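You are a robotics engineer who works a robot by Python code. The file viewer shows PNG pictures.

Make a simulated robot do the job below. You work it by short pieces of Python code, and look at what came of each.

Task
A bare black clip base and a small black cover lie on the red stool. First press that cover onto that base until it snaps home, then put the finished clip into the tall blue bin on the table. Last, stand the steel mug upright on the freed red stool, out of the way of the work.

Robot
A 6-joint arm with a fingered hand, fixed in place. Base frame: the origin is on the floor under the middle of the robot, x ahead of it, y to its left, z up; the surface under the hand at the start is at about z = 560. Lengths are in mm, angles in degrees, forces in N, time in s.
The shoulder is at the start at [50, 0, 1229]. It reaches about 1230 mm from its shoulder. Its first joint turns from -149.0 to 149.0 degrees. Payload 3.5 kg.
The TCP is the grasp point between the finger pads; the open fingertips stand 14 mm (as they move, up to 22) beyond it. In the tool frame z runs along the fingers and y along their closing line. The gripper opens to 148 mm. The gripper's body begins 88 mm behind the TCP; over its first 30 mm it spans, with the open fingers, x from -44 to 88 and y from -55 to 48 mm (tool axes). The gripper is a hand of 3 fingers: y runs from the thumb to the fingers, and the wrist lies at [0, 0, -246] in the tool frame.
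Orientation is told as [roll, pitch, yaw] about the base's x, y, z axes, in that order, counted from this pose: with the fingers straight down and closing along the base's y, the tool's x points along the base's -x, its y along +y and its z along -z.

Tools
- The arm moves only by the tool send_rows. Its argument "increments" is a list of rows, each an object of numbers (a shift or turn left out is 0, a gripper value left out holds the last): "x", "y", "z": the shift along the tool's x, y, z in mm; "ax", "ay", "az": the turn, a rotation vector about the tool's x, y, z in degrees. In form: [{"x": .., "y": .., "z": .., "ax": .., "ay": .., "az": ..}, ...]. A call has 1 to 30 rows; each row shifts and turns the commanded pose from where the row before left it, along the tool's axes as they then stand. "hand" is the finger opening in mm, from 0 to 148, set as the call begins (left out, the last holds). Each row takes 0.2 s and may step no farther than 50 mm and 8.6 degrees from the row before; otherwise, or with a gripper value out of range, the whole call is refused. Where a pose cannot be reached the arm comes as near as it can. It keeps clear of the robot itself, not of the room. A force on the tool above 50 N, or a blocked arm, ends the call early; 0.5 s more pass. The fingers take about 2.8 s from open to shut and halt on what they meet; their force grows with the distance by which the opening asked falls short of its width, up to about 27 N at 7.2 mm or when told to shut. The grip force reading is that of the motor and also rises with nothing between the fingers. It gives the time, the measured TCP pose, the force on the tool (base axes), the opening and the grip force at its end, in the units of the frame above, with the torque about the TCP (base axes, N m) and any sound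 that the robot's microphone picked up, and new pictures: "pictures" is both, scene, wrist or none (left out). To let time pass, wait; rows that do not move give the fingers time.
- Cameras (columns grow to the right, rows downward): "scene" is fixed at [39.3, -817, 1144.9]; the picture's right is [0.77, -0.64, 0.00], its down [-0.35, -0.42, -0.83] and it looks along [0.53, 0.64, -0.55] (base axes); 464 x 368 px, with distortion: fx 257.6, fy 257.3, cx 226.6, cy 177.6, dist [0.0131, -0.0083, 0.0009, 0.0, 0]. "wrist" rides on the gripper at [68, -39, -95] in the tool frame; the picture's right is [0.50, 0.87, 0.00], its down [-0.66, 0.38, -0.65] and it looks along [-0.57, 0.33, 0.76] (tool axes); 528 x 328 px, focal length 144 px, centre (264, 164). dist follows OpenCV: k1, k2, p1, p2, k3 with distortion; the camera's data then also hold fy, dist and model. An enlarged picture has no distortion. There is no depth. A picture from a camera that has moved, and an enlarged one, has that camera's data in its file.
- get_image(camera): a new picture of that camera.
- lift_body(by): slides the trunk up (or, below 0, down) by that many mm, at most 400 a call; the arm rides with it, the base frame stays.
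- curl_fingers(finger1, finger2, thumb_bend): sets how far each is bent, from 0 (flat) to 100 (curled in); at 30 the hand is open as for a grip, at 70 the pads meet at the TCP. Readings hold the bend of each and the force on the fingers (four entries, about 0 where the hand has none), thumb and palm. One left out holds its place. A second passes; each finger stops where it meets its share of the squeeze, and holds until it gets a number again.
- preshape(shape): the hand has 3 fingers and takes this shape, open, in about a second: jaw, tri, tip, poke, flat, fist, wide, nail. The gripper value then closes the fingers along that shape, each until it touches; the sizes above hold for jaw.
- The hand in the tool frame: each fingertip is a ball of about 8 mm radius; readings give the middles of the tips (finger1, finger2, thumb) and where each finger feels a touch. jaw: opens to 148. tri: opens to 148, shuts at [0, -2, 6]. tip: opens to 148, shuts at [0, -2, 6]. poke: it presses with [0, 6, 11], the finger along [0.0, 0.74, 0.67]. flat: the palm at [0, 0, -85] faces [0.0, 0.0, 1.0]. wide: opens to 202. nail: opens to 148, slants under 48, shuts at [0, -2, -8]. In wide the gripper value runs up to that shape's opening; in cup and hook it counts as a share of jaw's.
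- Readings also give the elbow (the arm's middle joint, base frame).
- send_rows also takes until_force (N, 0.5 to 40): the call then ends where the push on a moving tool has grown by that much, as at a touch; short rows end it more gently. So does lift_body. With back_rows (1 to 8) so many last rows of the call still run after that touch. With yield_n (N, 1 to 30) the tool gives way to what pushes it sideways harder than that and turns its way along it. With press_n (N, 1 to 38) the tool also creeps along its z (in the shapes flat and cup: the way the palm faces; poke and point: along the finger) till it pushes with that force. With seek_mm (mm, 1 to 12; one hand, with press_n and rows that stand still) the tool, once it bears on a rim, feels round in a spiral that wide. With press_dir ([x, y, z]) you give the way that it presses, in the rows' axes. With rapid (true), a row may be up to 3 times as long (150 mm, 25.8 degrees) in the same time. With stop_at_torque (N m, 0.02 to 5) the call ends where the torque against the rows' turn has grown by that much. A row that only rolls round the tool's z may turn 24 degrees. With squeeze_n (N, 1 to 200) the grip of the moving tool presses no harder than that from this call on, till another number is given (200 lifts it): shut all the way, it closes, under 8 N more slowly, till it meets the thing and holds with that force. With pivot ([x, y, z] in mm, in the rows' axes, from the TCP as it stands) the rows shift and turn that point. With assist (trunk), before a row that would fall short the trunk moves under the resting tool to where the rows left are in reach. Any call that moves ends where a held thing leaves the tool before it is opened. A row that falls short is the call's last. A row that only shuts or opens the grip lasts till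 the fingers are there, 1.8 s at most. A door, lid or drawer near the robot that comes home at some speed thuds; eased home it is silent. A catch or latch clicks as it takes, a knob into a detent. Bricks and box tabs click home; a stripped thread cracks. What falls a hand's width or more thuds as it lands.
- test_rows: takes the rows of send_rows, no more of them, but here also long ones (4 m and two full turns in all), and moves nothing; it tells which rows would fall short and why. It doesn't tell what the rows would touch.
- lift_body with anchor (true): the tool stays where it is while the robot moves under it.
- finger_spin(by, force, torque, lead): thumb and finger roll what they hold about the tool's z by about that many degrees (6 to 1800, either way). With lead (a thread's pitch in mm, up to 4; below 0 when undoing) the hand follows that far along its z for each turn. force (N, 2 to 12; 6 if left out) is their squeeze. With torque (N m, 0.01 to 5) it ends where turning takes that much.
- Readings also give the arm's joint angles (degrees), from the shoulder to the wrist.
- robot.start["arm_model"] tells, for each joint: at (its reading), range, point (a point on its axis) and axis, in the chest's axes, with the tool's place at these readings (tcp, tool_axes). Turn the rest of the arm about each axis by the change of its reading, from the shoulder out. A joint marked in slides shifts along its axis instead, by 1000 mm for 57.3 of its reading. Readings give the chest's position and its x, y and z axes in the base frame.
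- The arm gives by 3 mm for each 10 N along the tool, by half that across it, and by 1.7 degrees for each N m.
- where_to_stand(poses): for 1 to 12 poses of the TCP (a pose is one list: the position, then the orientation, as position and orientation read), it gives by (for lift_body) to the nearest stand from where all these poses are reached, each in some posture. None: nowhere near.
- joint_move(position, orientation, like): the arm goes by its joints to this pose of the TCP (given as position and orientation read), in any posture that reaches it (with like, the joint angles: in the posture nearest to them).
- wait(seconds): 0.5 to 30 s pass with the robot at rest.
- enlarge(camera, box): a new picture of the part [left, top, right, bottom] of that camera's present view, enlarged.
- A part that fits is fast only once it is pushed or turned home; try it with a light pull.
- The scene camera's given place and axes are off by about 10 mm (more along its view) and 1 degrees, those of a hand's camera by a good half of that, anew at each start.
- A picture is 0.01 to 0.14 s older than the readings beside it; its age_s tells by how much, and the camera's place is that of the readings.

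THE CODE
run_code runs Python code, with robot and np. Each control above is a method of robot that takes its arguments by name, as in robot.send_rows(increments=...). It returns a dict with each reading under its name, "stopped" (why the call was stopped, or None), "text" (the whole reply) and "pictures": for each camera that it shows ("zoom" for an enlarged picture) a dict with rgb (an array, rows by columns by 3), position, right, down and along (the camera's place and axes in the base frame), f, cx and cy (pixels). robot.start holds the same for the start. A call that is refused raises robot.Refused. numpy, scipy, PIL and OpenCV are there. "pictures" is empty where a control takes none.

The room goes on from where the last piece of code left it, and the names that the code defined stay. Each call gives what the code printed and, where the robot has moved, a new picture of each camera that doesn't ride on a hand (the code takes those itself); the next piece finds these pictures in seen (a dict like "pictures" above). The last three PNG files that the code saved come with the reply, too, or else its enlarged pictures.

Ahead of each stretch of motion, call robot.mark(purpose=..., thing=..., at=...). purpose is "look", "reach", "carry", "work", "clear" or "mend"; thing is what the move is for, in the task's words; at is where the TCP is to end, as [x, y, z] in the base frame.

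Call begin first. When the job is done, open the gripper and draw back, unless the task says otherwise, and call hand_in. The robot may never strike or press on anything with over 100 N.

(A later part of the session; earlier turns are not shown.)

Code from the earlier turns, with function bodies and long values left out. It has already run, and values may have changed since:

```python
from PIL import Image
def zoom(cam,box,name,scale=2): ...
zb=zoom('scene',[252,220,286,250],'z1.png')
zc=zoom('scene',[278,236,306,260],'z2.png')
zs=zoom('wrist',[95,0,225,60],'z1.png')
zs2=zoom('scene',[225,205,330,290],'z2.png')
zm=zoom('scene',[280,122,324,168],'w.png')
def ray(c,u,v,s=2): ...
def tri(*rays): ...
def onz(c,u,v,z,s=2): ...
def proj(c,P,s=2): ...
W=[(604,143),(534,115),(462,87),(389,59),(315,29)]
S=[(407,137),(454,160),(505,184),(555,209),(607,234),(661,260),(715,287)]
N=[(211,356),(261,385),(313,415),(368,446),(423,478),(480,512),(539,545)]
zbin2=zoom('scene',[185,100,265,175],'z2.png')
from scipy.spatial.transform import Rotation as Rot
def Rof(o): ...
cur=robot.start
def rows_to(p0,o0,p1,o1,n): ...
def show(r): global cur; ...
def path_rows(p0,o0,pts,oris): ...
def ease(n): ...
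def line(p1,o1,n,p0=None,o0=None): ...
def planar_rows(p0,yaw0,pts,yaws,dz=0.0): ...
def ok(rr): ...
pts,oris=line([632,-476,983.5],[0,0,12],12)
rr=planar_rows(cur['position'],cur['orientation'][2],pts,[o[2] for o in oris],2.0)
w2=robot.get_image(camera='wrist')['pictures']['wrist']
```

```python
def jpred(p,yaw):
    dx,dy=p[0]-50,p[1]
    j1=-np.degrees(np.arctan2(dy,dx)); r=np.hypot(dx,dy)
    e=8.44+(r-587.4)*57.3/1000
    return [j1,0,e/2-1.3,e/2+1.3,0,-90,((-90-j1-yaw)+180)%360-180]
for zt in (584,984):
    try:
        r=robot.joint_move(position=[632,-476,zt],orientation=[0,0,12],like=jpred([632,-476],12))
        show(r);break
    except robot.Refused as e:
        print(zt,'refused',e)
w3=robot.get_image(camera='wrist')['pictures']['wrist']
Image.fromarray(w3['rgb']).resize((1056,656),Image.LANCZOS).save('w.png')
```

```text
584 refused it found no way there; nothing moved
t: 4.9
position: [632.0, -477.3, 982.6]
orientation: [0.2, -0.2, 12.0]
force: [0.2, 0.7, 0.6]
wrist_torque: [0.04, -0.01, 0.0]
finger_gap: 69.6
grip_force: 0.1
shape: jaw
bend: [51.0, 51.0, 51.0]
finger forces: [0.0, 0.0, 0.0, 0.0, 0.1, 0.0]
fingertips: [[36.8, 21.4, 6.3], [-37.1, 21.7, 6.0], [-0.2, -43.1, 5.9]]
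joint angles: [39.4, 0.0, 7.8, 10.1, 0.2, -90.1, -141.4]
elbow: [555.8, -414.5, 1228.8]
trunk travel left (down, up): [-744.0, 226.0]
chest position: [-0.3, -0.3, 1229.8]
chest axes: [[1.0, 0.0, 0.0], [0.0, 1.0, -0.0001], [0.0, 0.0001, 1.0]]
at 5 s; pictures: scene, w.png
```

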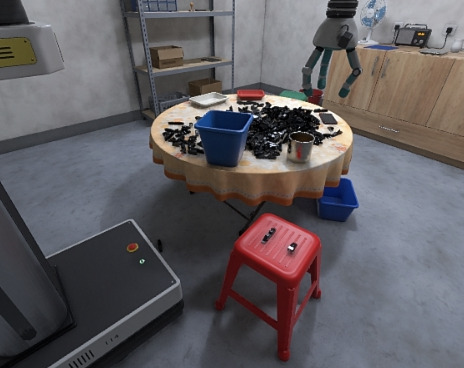

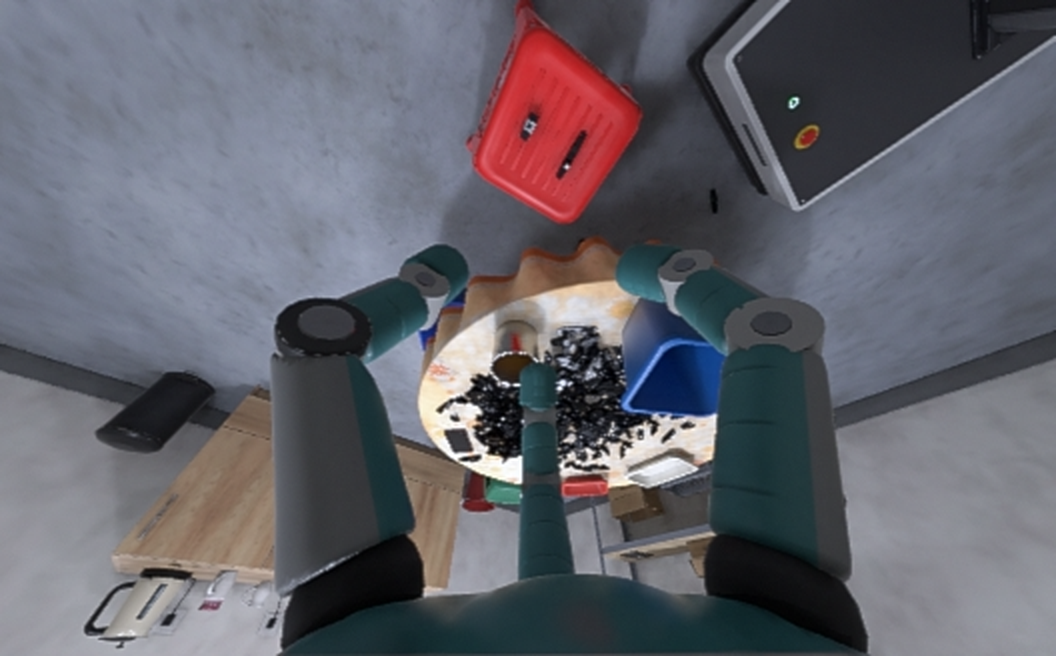

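```python
views={}
def keep(name,z): views[name]=(z,dict(position=cur['position'],orientation=cur['orientation'],j=cur['joint angles']))
keep('A_stool',zoom('wrist',[225,15,330,115],'z1.png'))
keep('A_mug',zoom('wrist',[230,150,290,200],'z2.png'))
show(robot.lift_body(by=-400))
w4=robot.get_image(camera='wrist')['pictures']['wrist']
Image.fromarray(w4['rgb']).resize((1056,656),Image.LANCZOS).save('w.png')
```

```text
t: 9.8
position: [632.6, -475.1, 584.6]
orientation: [0.1, -0.2, 12.0]
force: [0.5, -0.4, -0.3]
wrist_torque: [-0.05, -0.01, -0.03]
finger_gap: 69.6
grip_force: 0.0
shape: jaw
bend: [51.0, 51.0, 51.0]
finger forces: [0.1, 0.0, 0.1, 0.0, 0.1, 0.0]
fingertips: [[36.8, 21.4, 6.3], [-37.1, 21.7, 6.0], [-0.2, -43.1, 5.9]]
joint angles: [39.3, 0.0, 7.8, 10.1, 0.2, -90.0, -141.3]
elbow: [556.7, -412.5, 829.4]
trunk travel left (down, up): [-344.0, 626.0]
chest position: [-0.1, 0.3, 830.0]
chest axes: [[1.0, 0.0, 0.0], [0.0, 1.0, 0.0], [0.0, 0.0, 1.0]]
at 10 s; pictures: scene, z1.png, z2.png, w.png
```

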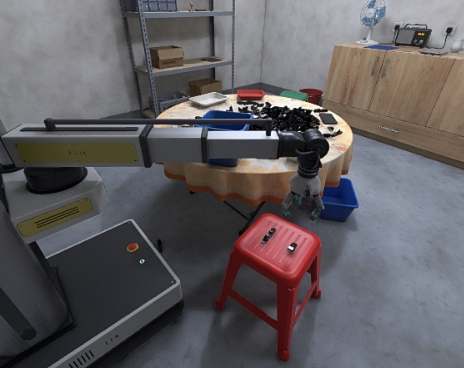

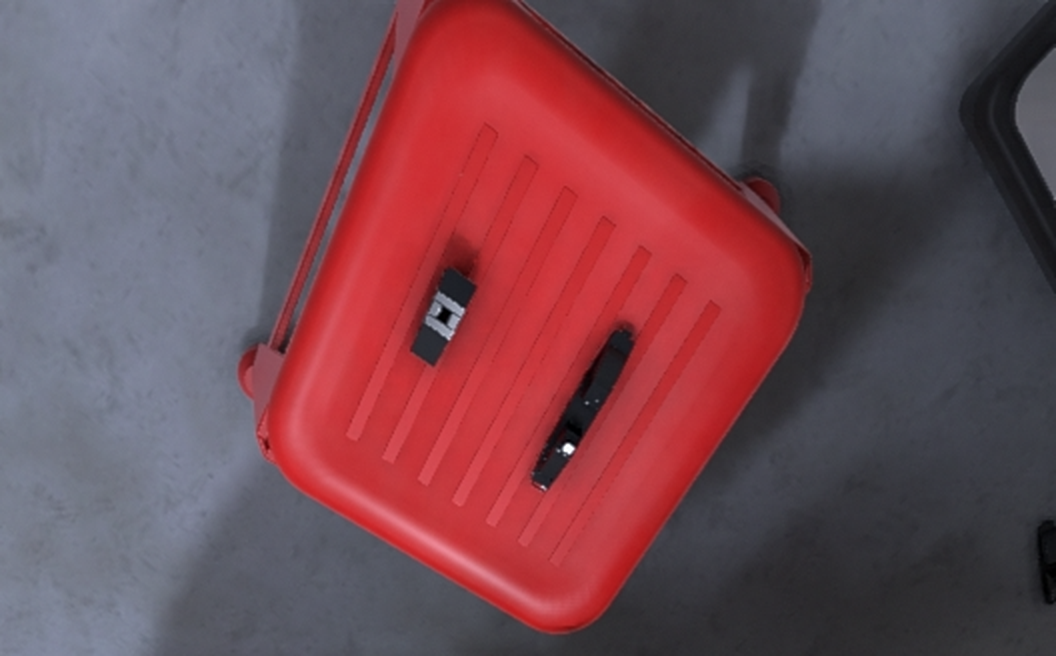

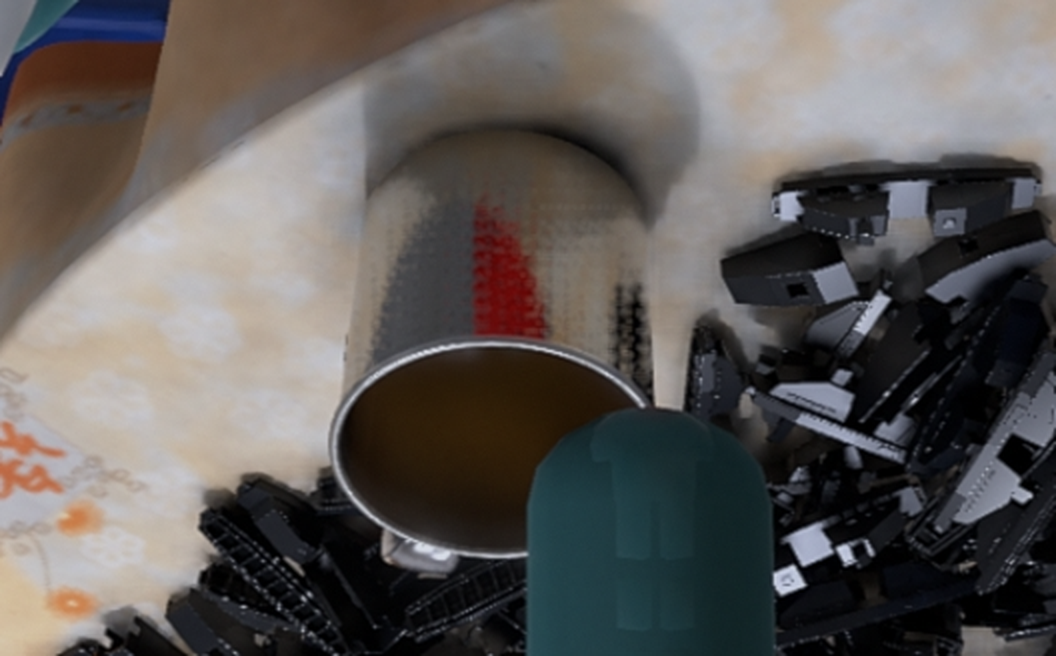

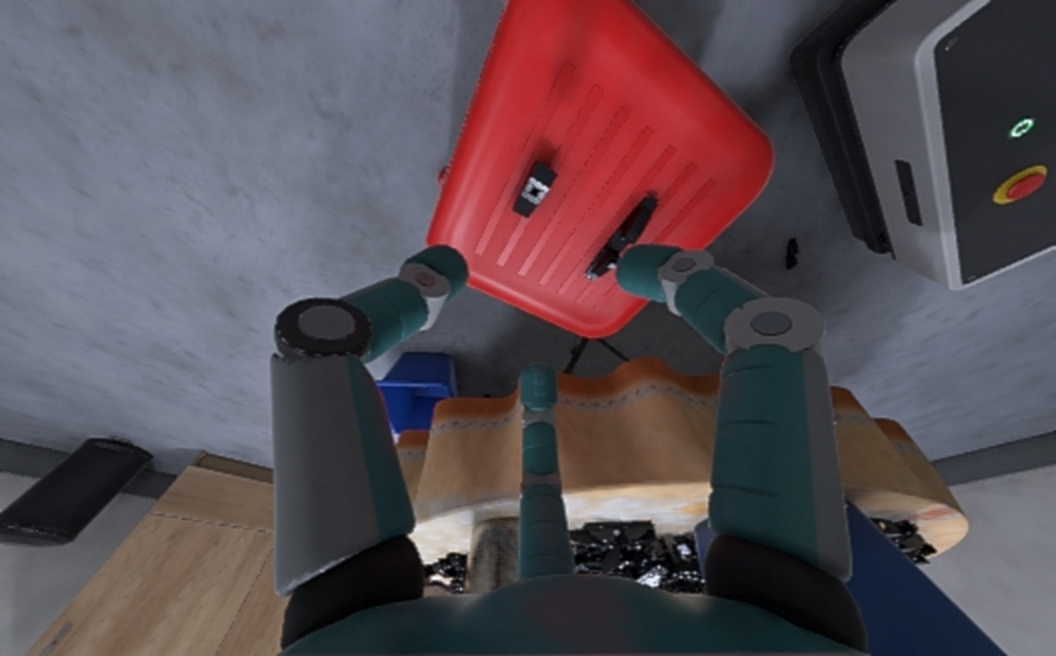

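```python
keep('B_stool',zoom('wrist',[225,20,375,150],'z1.png'))
keep('B_cover',zoom('wrist',[240,70,295,118],'z2.png'))
keep('B_base',zoom('wrist',[280,92,340,146],'w.png'))
```

```text
at 10 s; pictures: z1.png, z2.png, w.png
```

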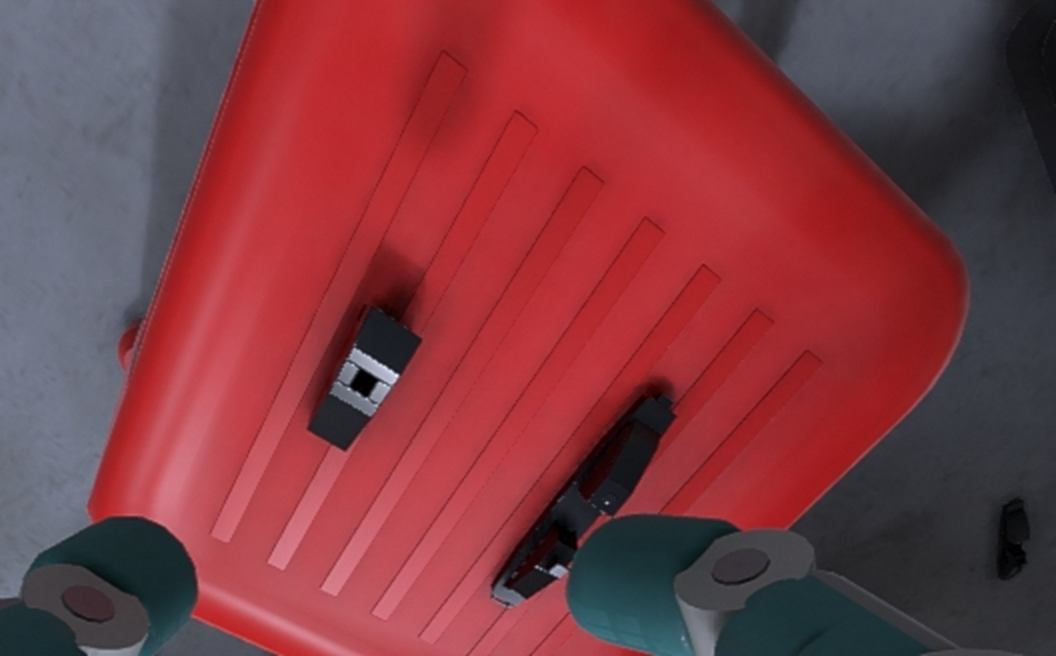

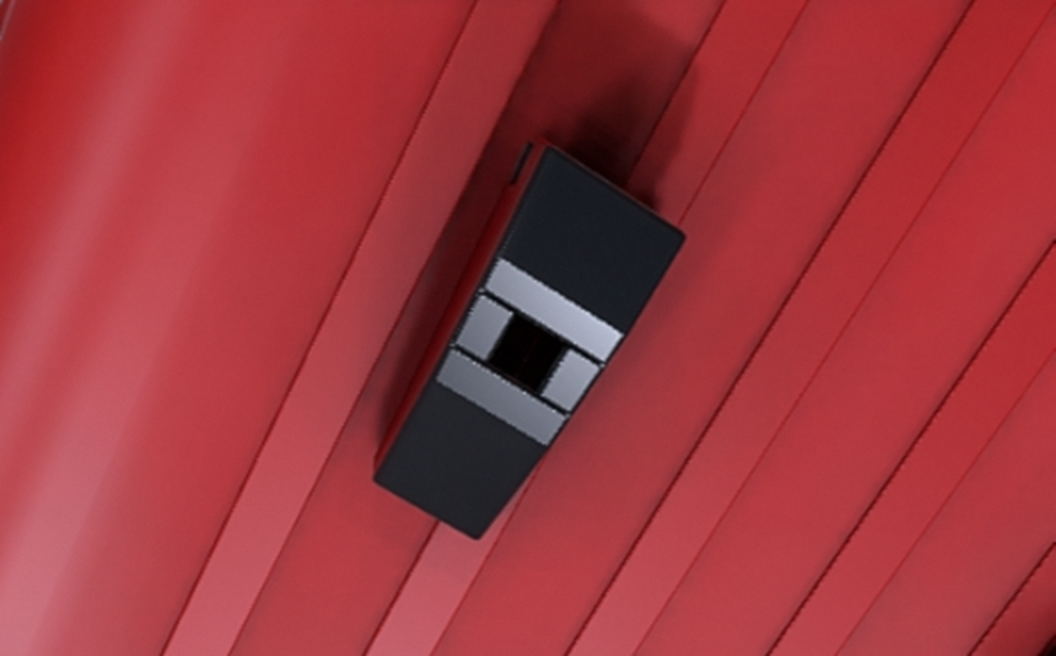

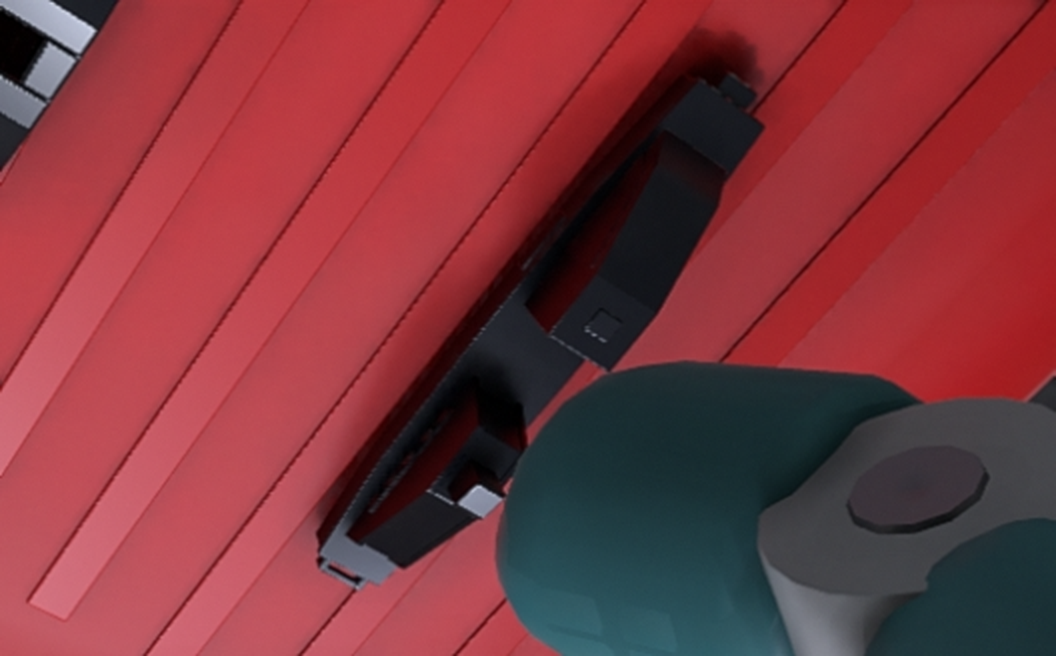

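```python
from scipy.optimize import least_squares
import cv2
keep0=dict(position=robot.start['position'],orientation=robot.start['orientation'])
views['S0_stool']=(zs,keep0)
CAM={'S0_stool':('w','S0'),'A_stool':('w','A'),'A_mug':('w','A'),'B_stool':('w','B'),'B_cover':('w','B'),'B_base':('w','B')}
for nm,z in dict(sc_stool=zs2,sc_base=zb,sc_cover=zc,sc_mug=zm,sc_bin=zbin2).items():
    views[nm]=(z,None);CAM[nm]=('s',None)
ribobs=[]
for i,p in enumerate(W): ribobs.append(('S0_stool',i,1,p))
for i,p in enumerate(S): ribobs.append(('sc_stool',i,1,p))
for i,p in enumerate(N): ribobs.append(('sc_stool',i,-1,p))
for i,p in zip(range(6,-1,-1),[(456,60.5),(527.5,120),(594,174),(655.5,225),(712,271.5),(765.5,315.5),(815,357)]): ribobs.append(('B_stool',i,-1,p))
for i,p in zip(range(6,-1,-1),[(220,539.5),(275.5,567),(327.5,592.5),(378,616.5),(426,639.5)]): ribobs.append(('B_stool',i,1,p))
for i,p in zip(range(6,-1,-1),[(492,128),(532,159),(571,190),(609,220),(645,249),(681,277),(715,304)]): ribobs.append(('A_stool',i,-1,p))
for i,p in zip(range(6,-1,-1),[(353,438),(388,460),(424,483),(458,504),(492,525),(524,545),(556,564)]): ribobs.append(('A_stool',i,1,p))
def cam_of(nm,P):
    z,st=views[nm];kind,pose=CAM[nm]
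    R=np.array([z['right'],z['down'],z['along']]).T
    U,_,Vt=np.linalg.svd(R);R=U@Vt
    p=np.array(z['position'],float)
    if kind=='s':
        p=p+P['s'][:3];R=R@Rot.from_rotvec(np.radians(P['s'][3:])).as_matrix()
    else:
        Rt=Rof(st['orientation'])
        p=p+Rt@P['w'][:3];R=R@Rot.from_rotvec(np.radians(P['w'][3:])).as_matrix()
        e=P.get('pose_'+pose,np.zeros(6));dR=Rot.from_rotvec(np.radians(e[3:])).as_matrix()
        t=np.array(st['position'])
        p=t+dR@(p-t)+e[:3];R=dR@R
    return dict(position=p,right=R[:,0],down=R[:,1],along=R[:,2],f=z['f'],cx=z['cx'],cy=z['cy'])
def ribpt(P,i,e):
    cx,cy,cz,h,sp,L=P['stool'];h=np.radians(h)
    u=np.array([np.cos(h),np.sin(h),0]);v=np.array([-np.sin(h),np.cos(h),0])
    return np.array([cx,cy,cz])+u*e*L/2+v*(3-i)*sp
def solve(P0,resf,keys=None):
    keys=keys or list(P0);sz=[len(P0[k]) for k in keys]
    def un(x):
        P=dict(P0);i=0
        for k,n in zip(keys,sz): P[k]=x[i:i+n];i+=n
        return P
    r=least_squares(lambda x:resf(un(x)),np.concatenate([np.array(P0[k],float) for k in keys]),loss='soft_l1',f_scale=2.0)
    sd=np.sqrt(np.diag(np.linalg.pinv(r.jac.T@r.jac)))
    return un(r.x),un(sd),r
def priors(P):
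    r=[P['w'][:3]/3.5,P['w'][3:]/0.5,P['s'][:3]/8,P['s'][3:]/0.8]
    for k in P:
        if k.startswith('pose_'): r+= [P[k][:3]/0.6,P[k][3:]/0.1]
    return np.concatenate(r)
def res1(P):
    C={n:cam_of(n,P) for n in set(o[0] for o in ribobs)}
    r=[(np.array(proj(C[n],ribpt(P,i,e)))-p)/1.2 for n,i,e,p in ribobs]
    return np.concatenate(r+[priors(P)])
P=dict(w=np.zeros(6),s=np.zeros(6),pose_S0=np.zeros(6),pose_A=np.zeros(6),pose_B=np.zeros(6),stool=np.array([622,-420,405,12.5,25.5,168]))
P,sd,r=solve(P,res1)
np.set_printoptions(precision=2,suppress=True)
for k in P: print(k,P[k],sd[k])
print(np.sqrt(np.mean(r.fun**2)),np.abs(r.fun).max())
def T(*obs): return tri(*[ray(cam_of(n,P),*p) for n,p in obs])
print('hole',T(('B_cover',(527,353)),('sc_cover',(483,300))))
print('far -y',T(('B_cover',(374,481)),('sc_cover',(628,256))))
print('far +y',T(('B_cover',(477,541)),('sc_cover',(508,195))))
print('near -y',T(('B_cover',(546,146)),('sc_cover',(480,442))))
print('near +y',T(('B_cover',(686,235)),('sc_cover',(329,364))))
print('post',T(('B_base',(481,501)),('sc_base',(527,218))))
print('sq',T(('B_base',(604,325)),('sc_base',(423,367))))
print('base near +y',T(('B_base',(764,125)),('sc_base',(267,540))))
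print('base near -y',T(('B_base',(699,80)),('sc_base',(345,578))))
```

```text
w [-1.45 -2.23  2.   -0.68  0.07  0.22] [3.22 3.4  3.56 0.17 0.17 0.15]
s [-7.34  6.92 12.42 -0.71  0.08  0.16] [4.5  5.13 5.5  0.23 0.24 0.21]
pose_S0 [-0.09 -0.07  0.   -0.02  0.03 -0.02] [0.6  0.59 0.59 0.09 0.1  0.09]
pose_A [ 0.15  0.25 -0.    0.06 -0.02 -0.07] [0.58 0.58 0.58 0.08 0.09 0.09]
pose_B [-0.02 -0.21 -0.05 -0.01 -0.01  0.1 ] [0.58 0.59 0.57 0.1  0.09 0.09]
stool [ 618.71 -414.87  396.58   12.28   25.95  169.49] [3.43 3.51 3.77 0.2  0.08 0.53]
0.5048315847820087 1.552076848647781
hole (array([ 628.43, -474.28,  418.03]), [0.08413769660780648, 0.08413769660778701])
far -y (array([ 656.17, -476.23,  407.02]), [0.04623385527687774, 0.04623385527682278])
far +y (array([ 653.09, -460.59,  406.63]), [0.07316908635709923, 0.07316908635717259])
near -y (array([ 610.21, -488.05,  419.31]), [0.23144175176832144, 0.23144175176831705])
near +y (array([ 605.95, -469.36,  419.23]), [0.19565255670206957, 0.1956525567022342])
post (array([ 626.82, -372.53,  425.84]), [0.2968837416711845, 0.29688374167115544])
sq (array([ 596.88, -378.88,  418.59]), [0.118901561662391, 0.1189015616624625])
base near +y (array([ 563.52, -379.23,  404.23]), [0.1183461750822879, 0.1183461750824123])
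base near -y (array([ 566.5 , -392.55,  405.07]), [0.17655133575575016, 0.1765513357556416])
at 10 s; pictures: none, as the robot has not moved
```

```python
from PIL import ImageDraw
def sphere_outline(c,X,rad,n=72):
    d=np.array(X)-c['position'];D=np.linalg.norm(d);d/=D
    a=np.cross(d,[0,0,1.]);a/=np.linalg.norm(a);b=np.cross(d,a)
    rr=rad*np.sqrt(1-(rad/D)**2);cc=c['position']+d*(D-rad*rad/D)
    return [proj(c,cc+rr*(a*np.cos(t)+b*np.sin(t))) for t in np.linspace(0,2*np.pi,n)]
keep('B_tips',zoom('wrist',[190,105,365,215],'z1.png'));CAM['B_tips']=('w','B')
def tipsW(r): return [np.array(r['position'])+Rof(r['orientation'])@np.array(t) for t in r['fingertips']]
c=cam_of('B_tips',P)
im=Image.fromarray(views['B_tips'][0]['rgb']).resize((1056,656),Image.LANCZOS);d=ImageDraw.Draw(im)
for X in tipsW(cur):
    d.line(sphere_outline(c,X,8),fill=(255,255,0))
im.save('z1.png')
Rt=Rof(cur['orientation'])
print(Rt.T@(views['B_tips'][0]['position']-np.array(cur['position'])),Rt.T@(c['position']-np.array(cur['position'])))
for k in ('right','down','along'): print(k,(Rt.T@views['B_tips'][0][k])*100,(Rt.T@c[k])*100)
```

```text
[ 66.67 -38.96 -93.1 ] [ 65.24 -41.49 -91.04]
right [50.   86.61 -0.07] [49.96 86.62 -0.39]
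down [-65.63  37.83 -65.28] [-65.08  37.23 -66.17]
along [-56.51  32.68  75.75] [-57.18  33.31  74.97]
at 10 s; pictures: z1.png
```

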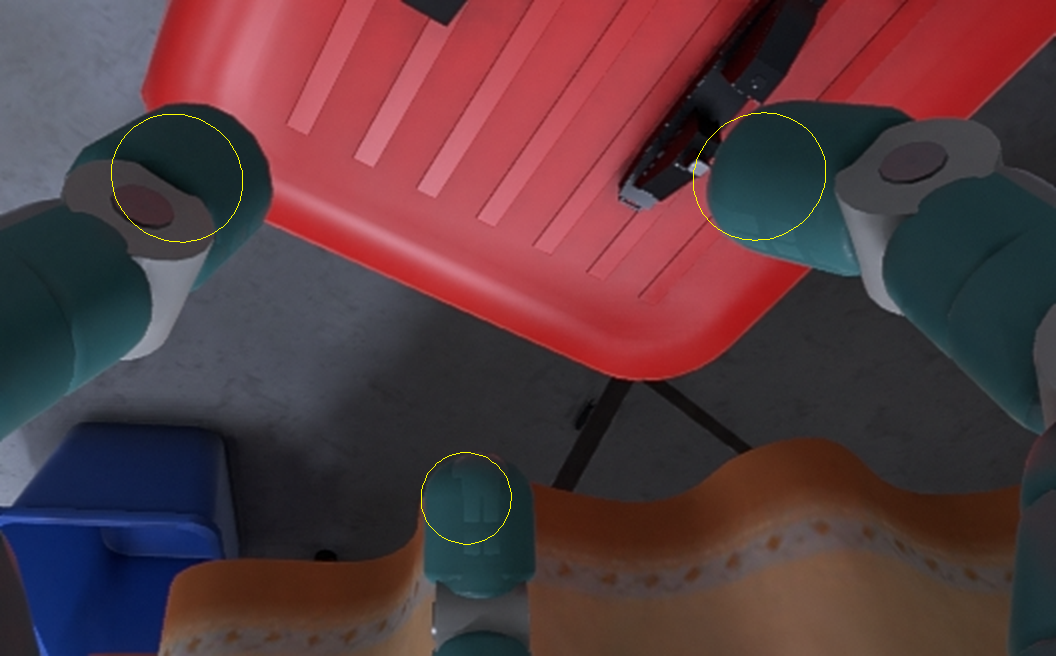

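```python
show(robot.lift_body(by=-125))
w5=robot.get_image(camera='wrist')['pictures']['wrist']
Image.fromarray(w5['rgb']).resize((1056,656),Image.LANCZOS).save('w.png')
keep('C_stool',zoom('wrist',[190,35,410,200],'z1.png'));CAM['C_stool']=('w','C')
keep('C_cover',zoom('wrist',[228,88,308,160],'z2.png'));CAM['C_cover']=('w','C')
```

```text
t: 11.6
position: [631.9, -477.1, 456.1]
orientation: [0.1, -0.2, 12.0]
force: [-0.5, -0.2, -1.2]
wrist_torque: [0.02, 0.01, 0.0]
finger_gap: 69.6
grip_force: 0.1
shape: jaw
bend: [51.0, 51.0, 51.0]
finger forces: [0.0, 0.0, 0.1, 0.0, 0.0, 0.1]
fingertips: [[36.8, 21.4, 6.3], [-37.1, 21.7, 6.0], [-0.2, -43.1, 5.9]]
joint angles: [39.3, 0.0, 7.8, 10.1, 0.2, -90.0, -141.3]
elbow: [556.2, -411.9, 701.9]
trunk travel left (down, up): [-219.0, 751.0]
chest position: [-0.0, -0.2, 704.1]
chest axes: [[1.0, 0.0, 0.0], [0.0, 1.0, 0.0], [0.0, 0.0, 1.0]]
at 12 s; pictures: scene, w.png, z1.png, z2.png
```

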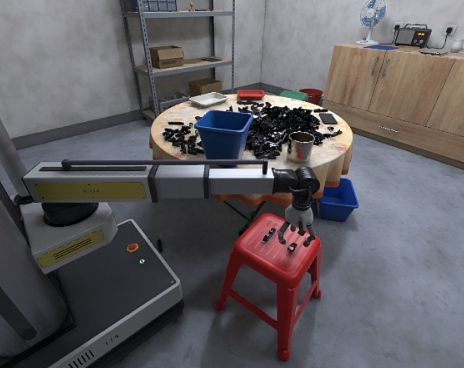

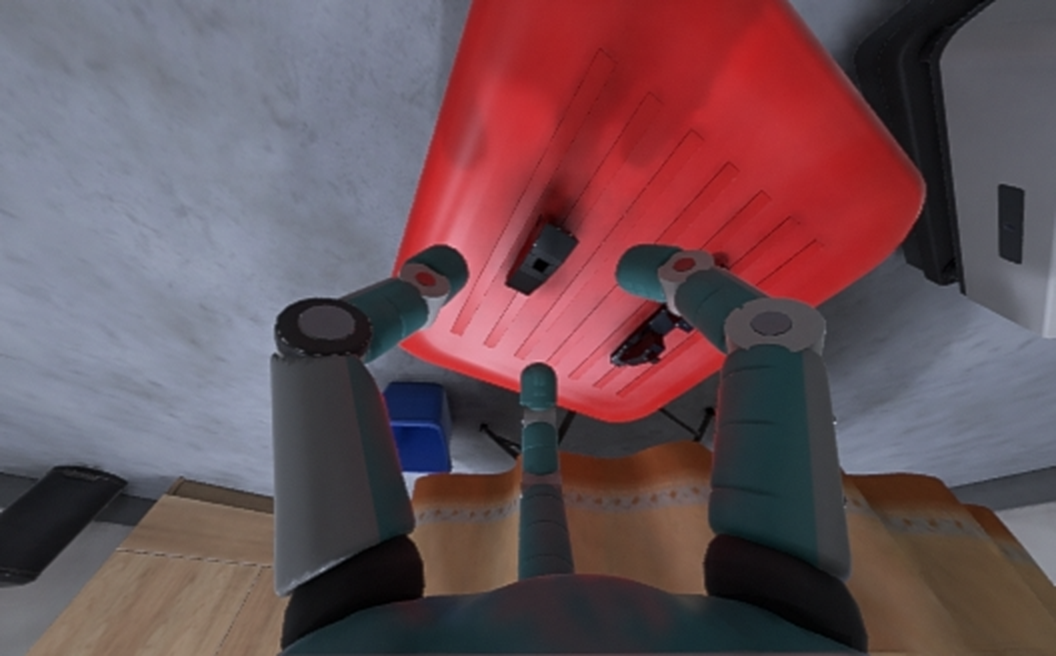

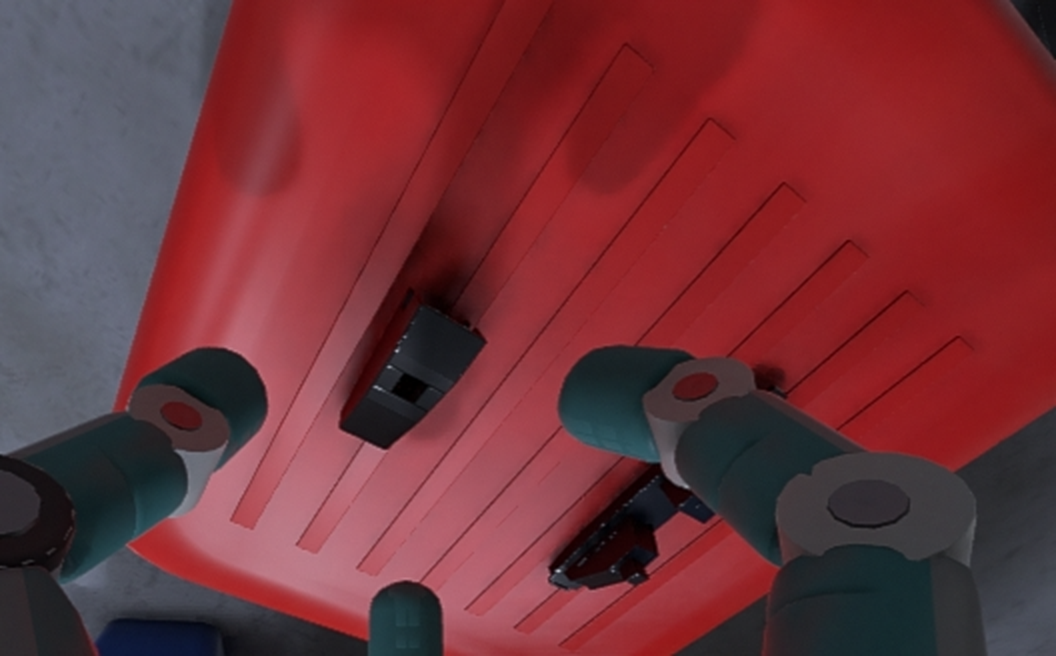

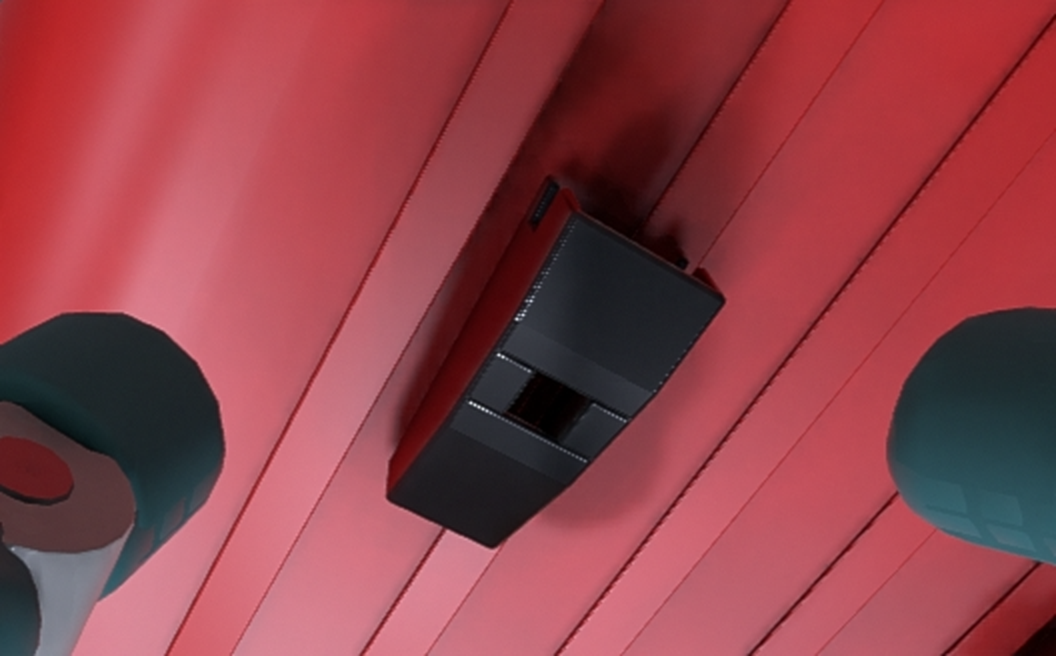

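```python
def bright(nm,out,g=0.55,s=2):
    a=views[nm][0]['rgb'].astype(float)/255
    im=Image.fromarray((a**g*255).astype(np.uint8));im=im.resize((im.width*s,im.height*s),Image.BICUBIC);im.save(out);return im
keep('C_base',zoom('wrist',[298,142,356,190],'z1.png'));CAM['C_base']=('w','C')
bright('C_base','z1.png');bright('C_cover','z2.png');bright('sc_cover','w.png')
```

```text
at 12 s; pictures: z1.png, z2.png, w.png
```

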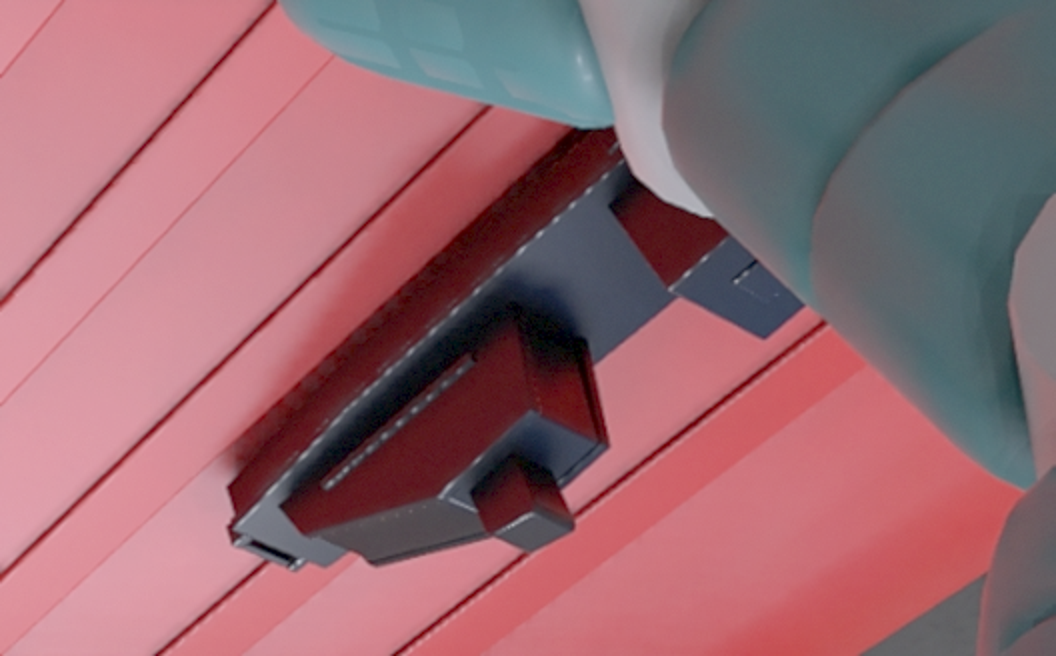

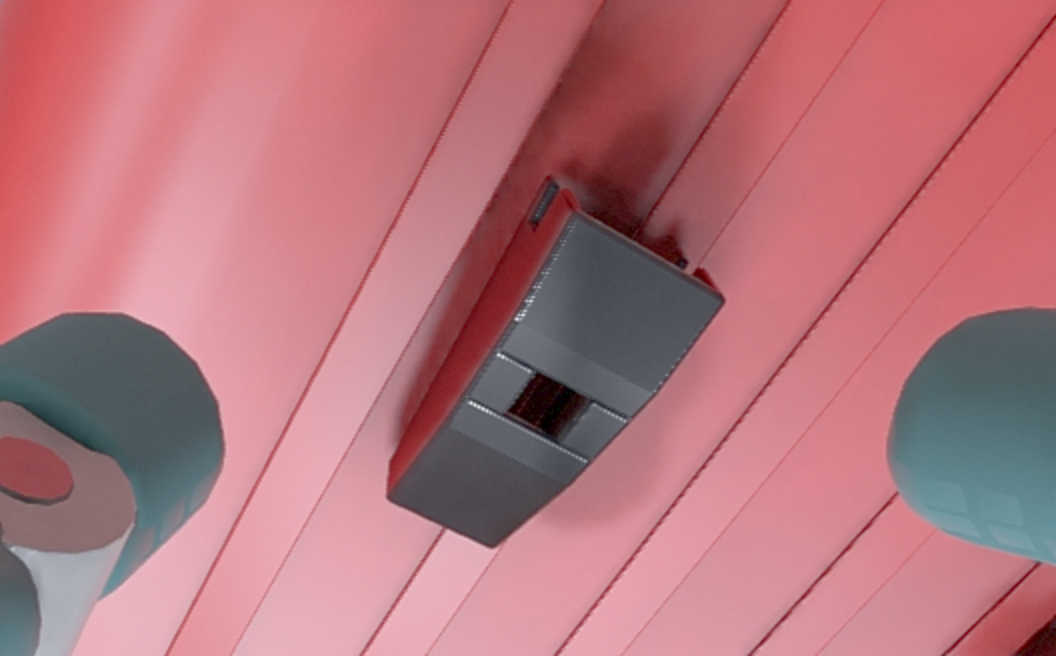

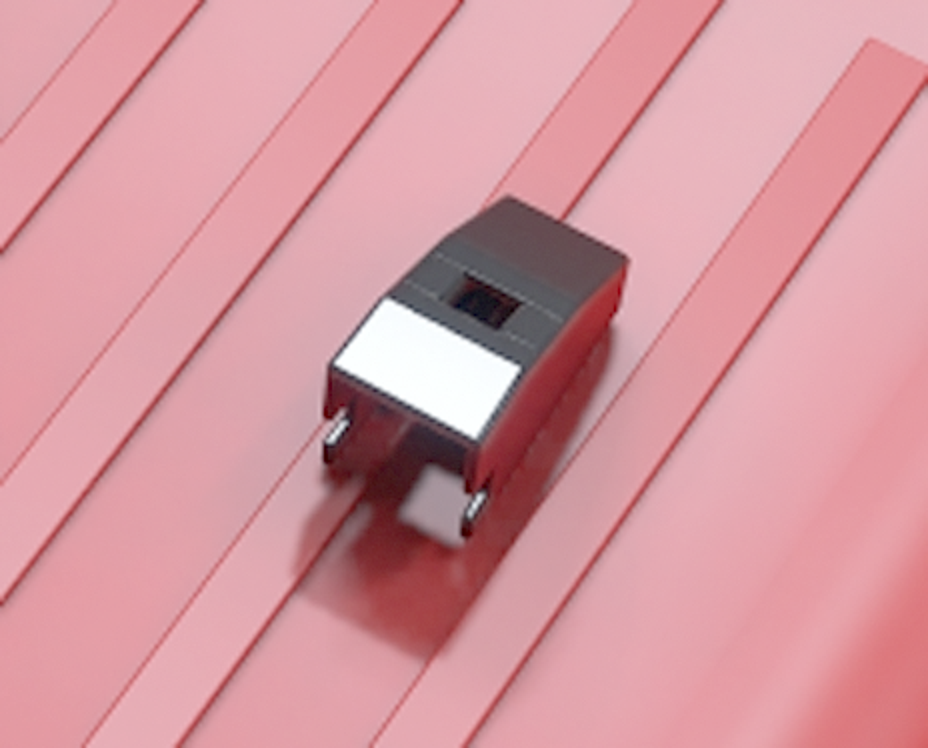

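```python
bright('B_base','z1.png');bright('sc_base','z2.png');bright('B_cover','w.png')
```

```text
at 12 s; pictures: z1.png, z2.png, w.png
```

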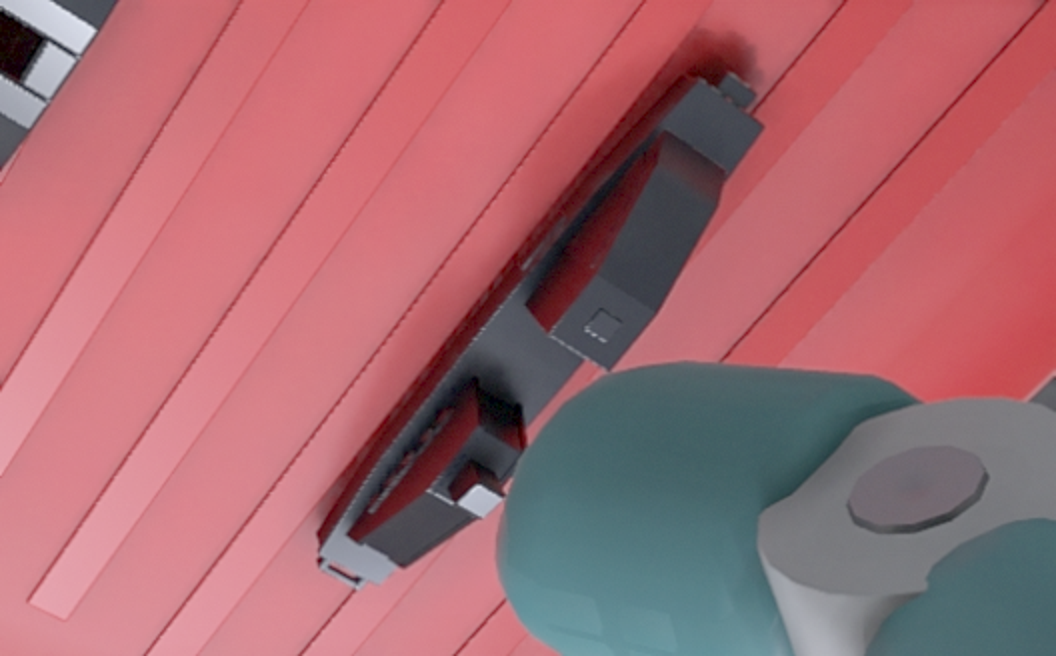

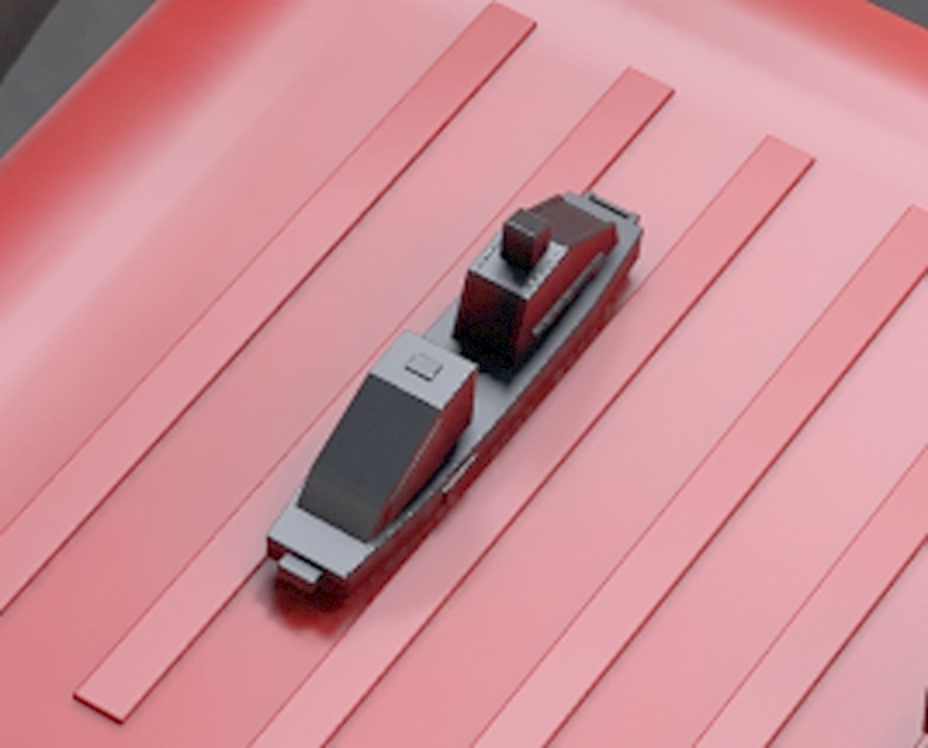

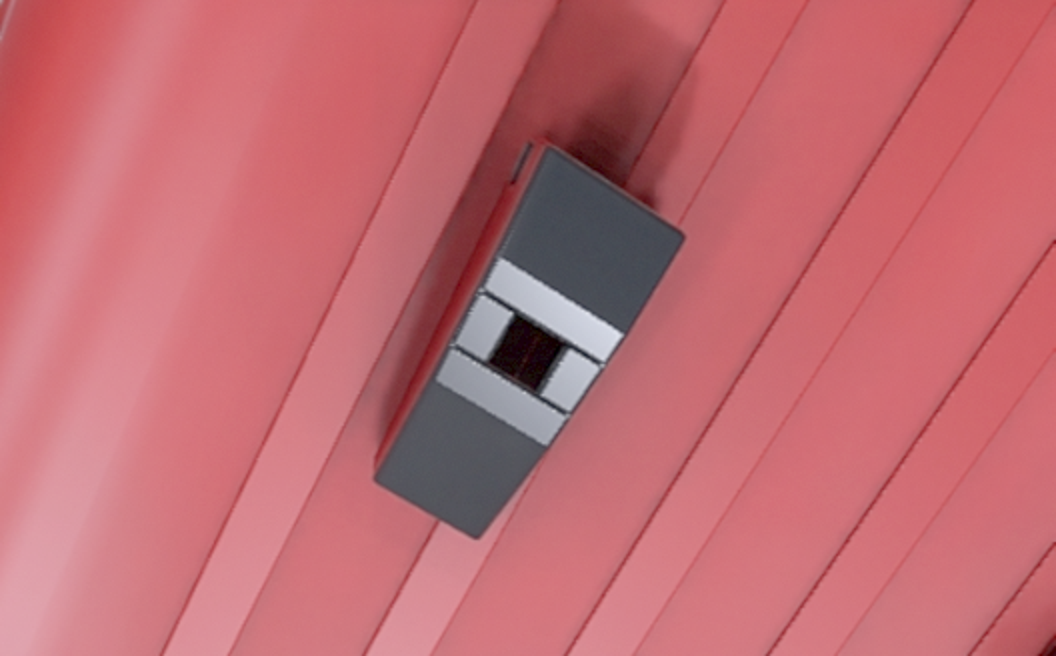

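```python
for i,p in zip(range(5,-1,-1),[(640.5,56.5),(723,128.5),(794.5,192),(858.5,248),(915,298),(967,343)]): ribobs.append(('C_stool',i,-1,p))
for i,p in zip([6,5,4,2,1,0],[(240.5,524.5),(306,549),(366,571.5),(474,612),(521.5,630),(566,647.5)]): ribobs.append(('C_stool',i,1,p))
cov={'N':dict(B=[(546,146),(686,235)],C=[(572,211),(725,298)],sc=[(480,443),(329,364)]),
'F':dict(B=[(374,481),(477,541)],C=[(388,497),(494,548)],sc=[(628,257),(508,195)]),
'K1':dict(B=[(498,257),(625,335)],C=[(516,322),(657,395)],sc=[(523,368),(386,296)]),
'K2':dict(B=[(435,380),(548,447)],C=[(451,427),(572,484)],sc=[None,(450,236)]),
'H1':dict(B=[(515,312),(565,345)],C=[(535,371),(592,401)],sc=[(501,329),(444,303)]),
'H2':dict(B=[(488,362),(539,393)],C=[(507,414),(559,443)],sc=[(524,302),(467,272)]),
'PR':dict(B=[(529,142),None],C=[(551,177),(683,258)],sc=[(466,511),(327,436)])}
bas={'PT1':dict(B=[(477,484),(504,497)],C=[(531,510),(575,528)],sc=[(533,233),(503,222)]),
'PT2':dict(B=[(458,503),(482,518)],C=[(493,535),(531,553)],sc=[(550,219),(520,207)]),
'H2T':dict(B=[(479,424),(524,449)],C=[(530,410),(609,446)],sc=[(527,298),(468,269)]),
'H1T':dict(B=[(550,333),(610,370)],C=[(672,290),(765,339)],sc=[(477,366),(407,331)]),
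'H1N':dict(B=[(596,274),(657,312)],sc=[(440,408),(370,372)]),
'E1':dict(B=[(699,80),(764,125)],sc=[(345,578),(267,540)]),
'E2':dict(B=[(318,553),(381,586)],C=[(230,528),(326,567)],sc=[(642,229),(569,192)]),
'H1B':dict(B=[(527,305),None],C=[(610,207),None])}
def partpt(pose,f,s):
    h=np.radians(pose[2]);u=np.array([np.cos(h),np.sin(h),0]);v=np.array([-np.sin(h),np.cos(h),0])
    return np.array([pose[0],pose[1],0])+u*f[0]+v*s*f[1]+np.array([0,0,f[2]])
WFIX=np.array([-2.7,-4.5,2.0])
def priors(P):
    r=[(P['w'][:3]-WFIX)/0.8,P['w'][3:]/0.5,P['s'][:3]/8,P['s'][3:]/0.8]
    for k in P:
        if k.startswith('pose_'): r+= [P[k][:3]/1.0,P[k][3:]/0.1]
    return np.concatenate(r)
def res2(P):
    r=[res1(P)]
    for part,D,pre in (('cover',cov,'c_'),('base',bas,'b_')):
        C={v:cam_of(v+'_'+part,P) for v in ('B','C','sc')}
        for f,o in D.items():
            F=P[pre+f]+np.array([0,0,P['stool'][2]])
            for v,pp in o.items():
                for s,p in zip((-1,1),pp):
                    if p is not None: r.append((np.array(proj(C[v],partpt(P[part],F,s)))-p)/2.0)
    r.append([(P['c_H1'][0]+P['c_H2'][0])*100,(P['b_PT1'][0]+P['b_PT2'][0])*100])
    return np.concatenate(r)
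P['pose_C']=np.zeros(6);P['cover']=np.array([630,-476,12.5]);P['base']=np.array([628,-374,12.3])
for f in cov:P['c_'+f]=np.array([0,8,20.])
for f in bas:P['b_'+f]=np.array([0,5,20.])
P,sd,r=solve(P,res2)
for k in P: print(k,P[k],sd[k])
print(np.sqrt(np.mean(r.fun**2)),np.abs(r.fun).max())
```

```text
w [-2.73 -4.54  2.08 -0.72  0.12  0.19] [0.79 0.8  0.8  0.12 0.16 0.15]
s [-5.07  1.74  9.85 -0.54 -0.05  0.18] [2.88 3.18 3.43 0.18 0.2  0.16]
pose_S0 [-0.11  0.06 -0.01  0.    0.01 -0.02] [0.97 0.92 0.97 0.08 0.1  0.09]
pose_A [ 0.42  0.38 -0.14  0.02 -0.02 -0.09] [0.89 0.86 0.93 0.08 0.09 0.09]
pose_B [ 0.23 -0.28 -0.55  0.03 -0.02  0.01] [0.67 0.65 0.7  0.09 0.09 0.07]
stool [ 620.83 -416.47  395.85   12.31   25.99  169.59] [1.31 1.22 1.35 0.19 0.08 0.5 ]
pose_C [-0.46 -0.18  0.56 -0.03  0.02  0.1 ] [0.74 0.73 0.79 0.09 0.08 0.08]
cover [ 630.71 -475.89   12.72] [1.2  1.17 0.27]
base [ 629.14 -373.99   12.5 ] [1.3  1.28 0.29]
c_N [-20.98   9.59  22.33] [0.21 0.1  0.52]
c_F [26.74  7.96  9.94] [0.31 0.11 0.63]
c_K1 [-8.3   8.9  23.31] [0.21 0.1  0.53]
c_K2 [ 8.61  8.17 19.18] [0.26 0.13 0.62]
c_H1 [-3.37  3.66 21.45] [0.13 0.1  0.54]
c_H2 [ 3.37  3.65 20.46] [0.13 0.1  0.55]
c_PR [-17.83   9.23   6.64] [0.29 0.16 0.64]
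b_PT1 [-2.47  2.74 28.77] [0.09 0.13 0.34]
b_PT2 [ 2.47  2.57 28.07] [0.09 0.12 0.35]
b_H2T [-8.03  5.15 21.24] [0.16 0.13 0.34]
b_H1T [-25.64   6.14  21.96] [0.17 0.12 0.31]
b_H1N [-36.28   6.17  21.54] [0.27 0.17 0.43]
b_E1 [-63.59   6.67   8.31] [0.32 0.17 0.48]
b_E2 [29.07  6.9   8.04] [0.24 0.14 0.46]
b_H1B [-24.35   5.51   8.33] [0.4  0.85 1.05]
0.6658434435376533 3.1725948001923143
at 12 s; pictures: none, as the robot has not moved
```

```python
def zb_(cam,box,out,g=0.5):
    z=robot.enlarge(camera=cam,box=box)['pictures']['zoom']
    a=z['rgb'].astype(float)/255
    im=Image.fromarray((a**g*255).astype(np.uint8));im=im.resize((im.width*2,im.height*2),Image.BICUBIC);im.save(out);return z
t1=zb_('scene',[182,138,206,157],'z1.png')
t2=zb_('scene',[312,124,342,146],'z2.png')
t3=zb_('scene',[250,142,284,164],'w.png')
```

```text
at 12 s; pictures: z1.png, z2.png, w.png
```

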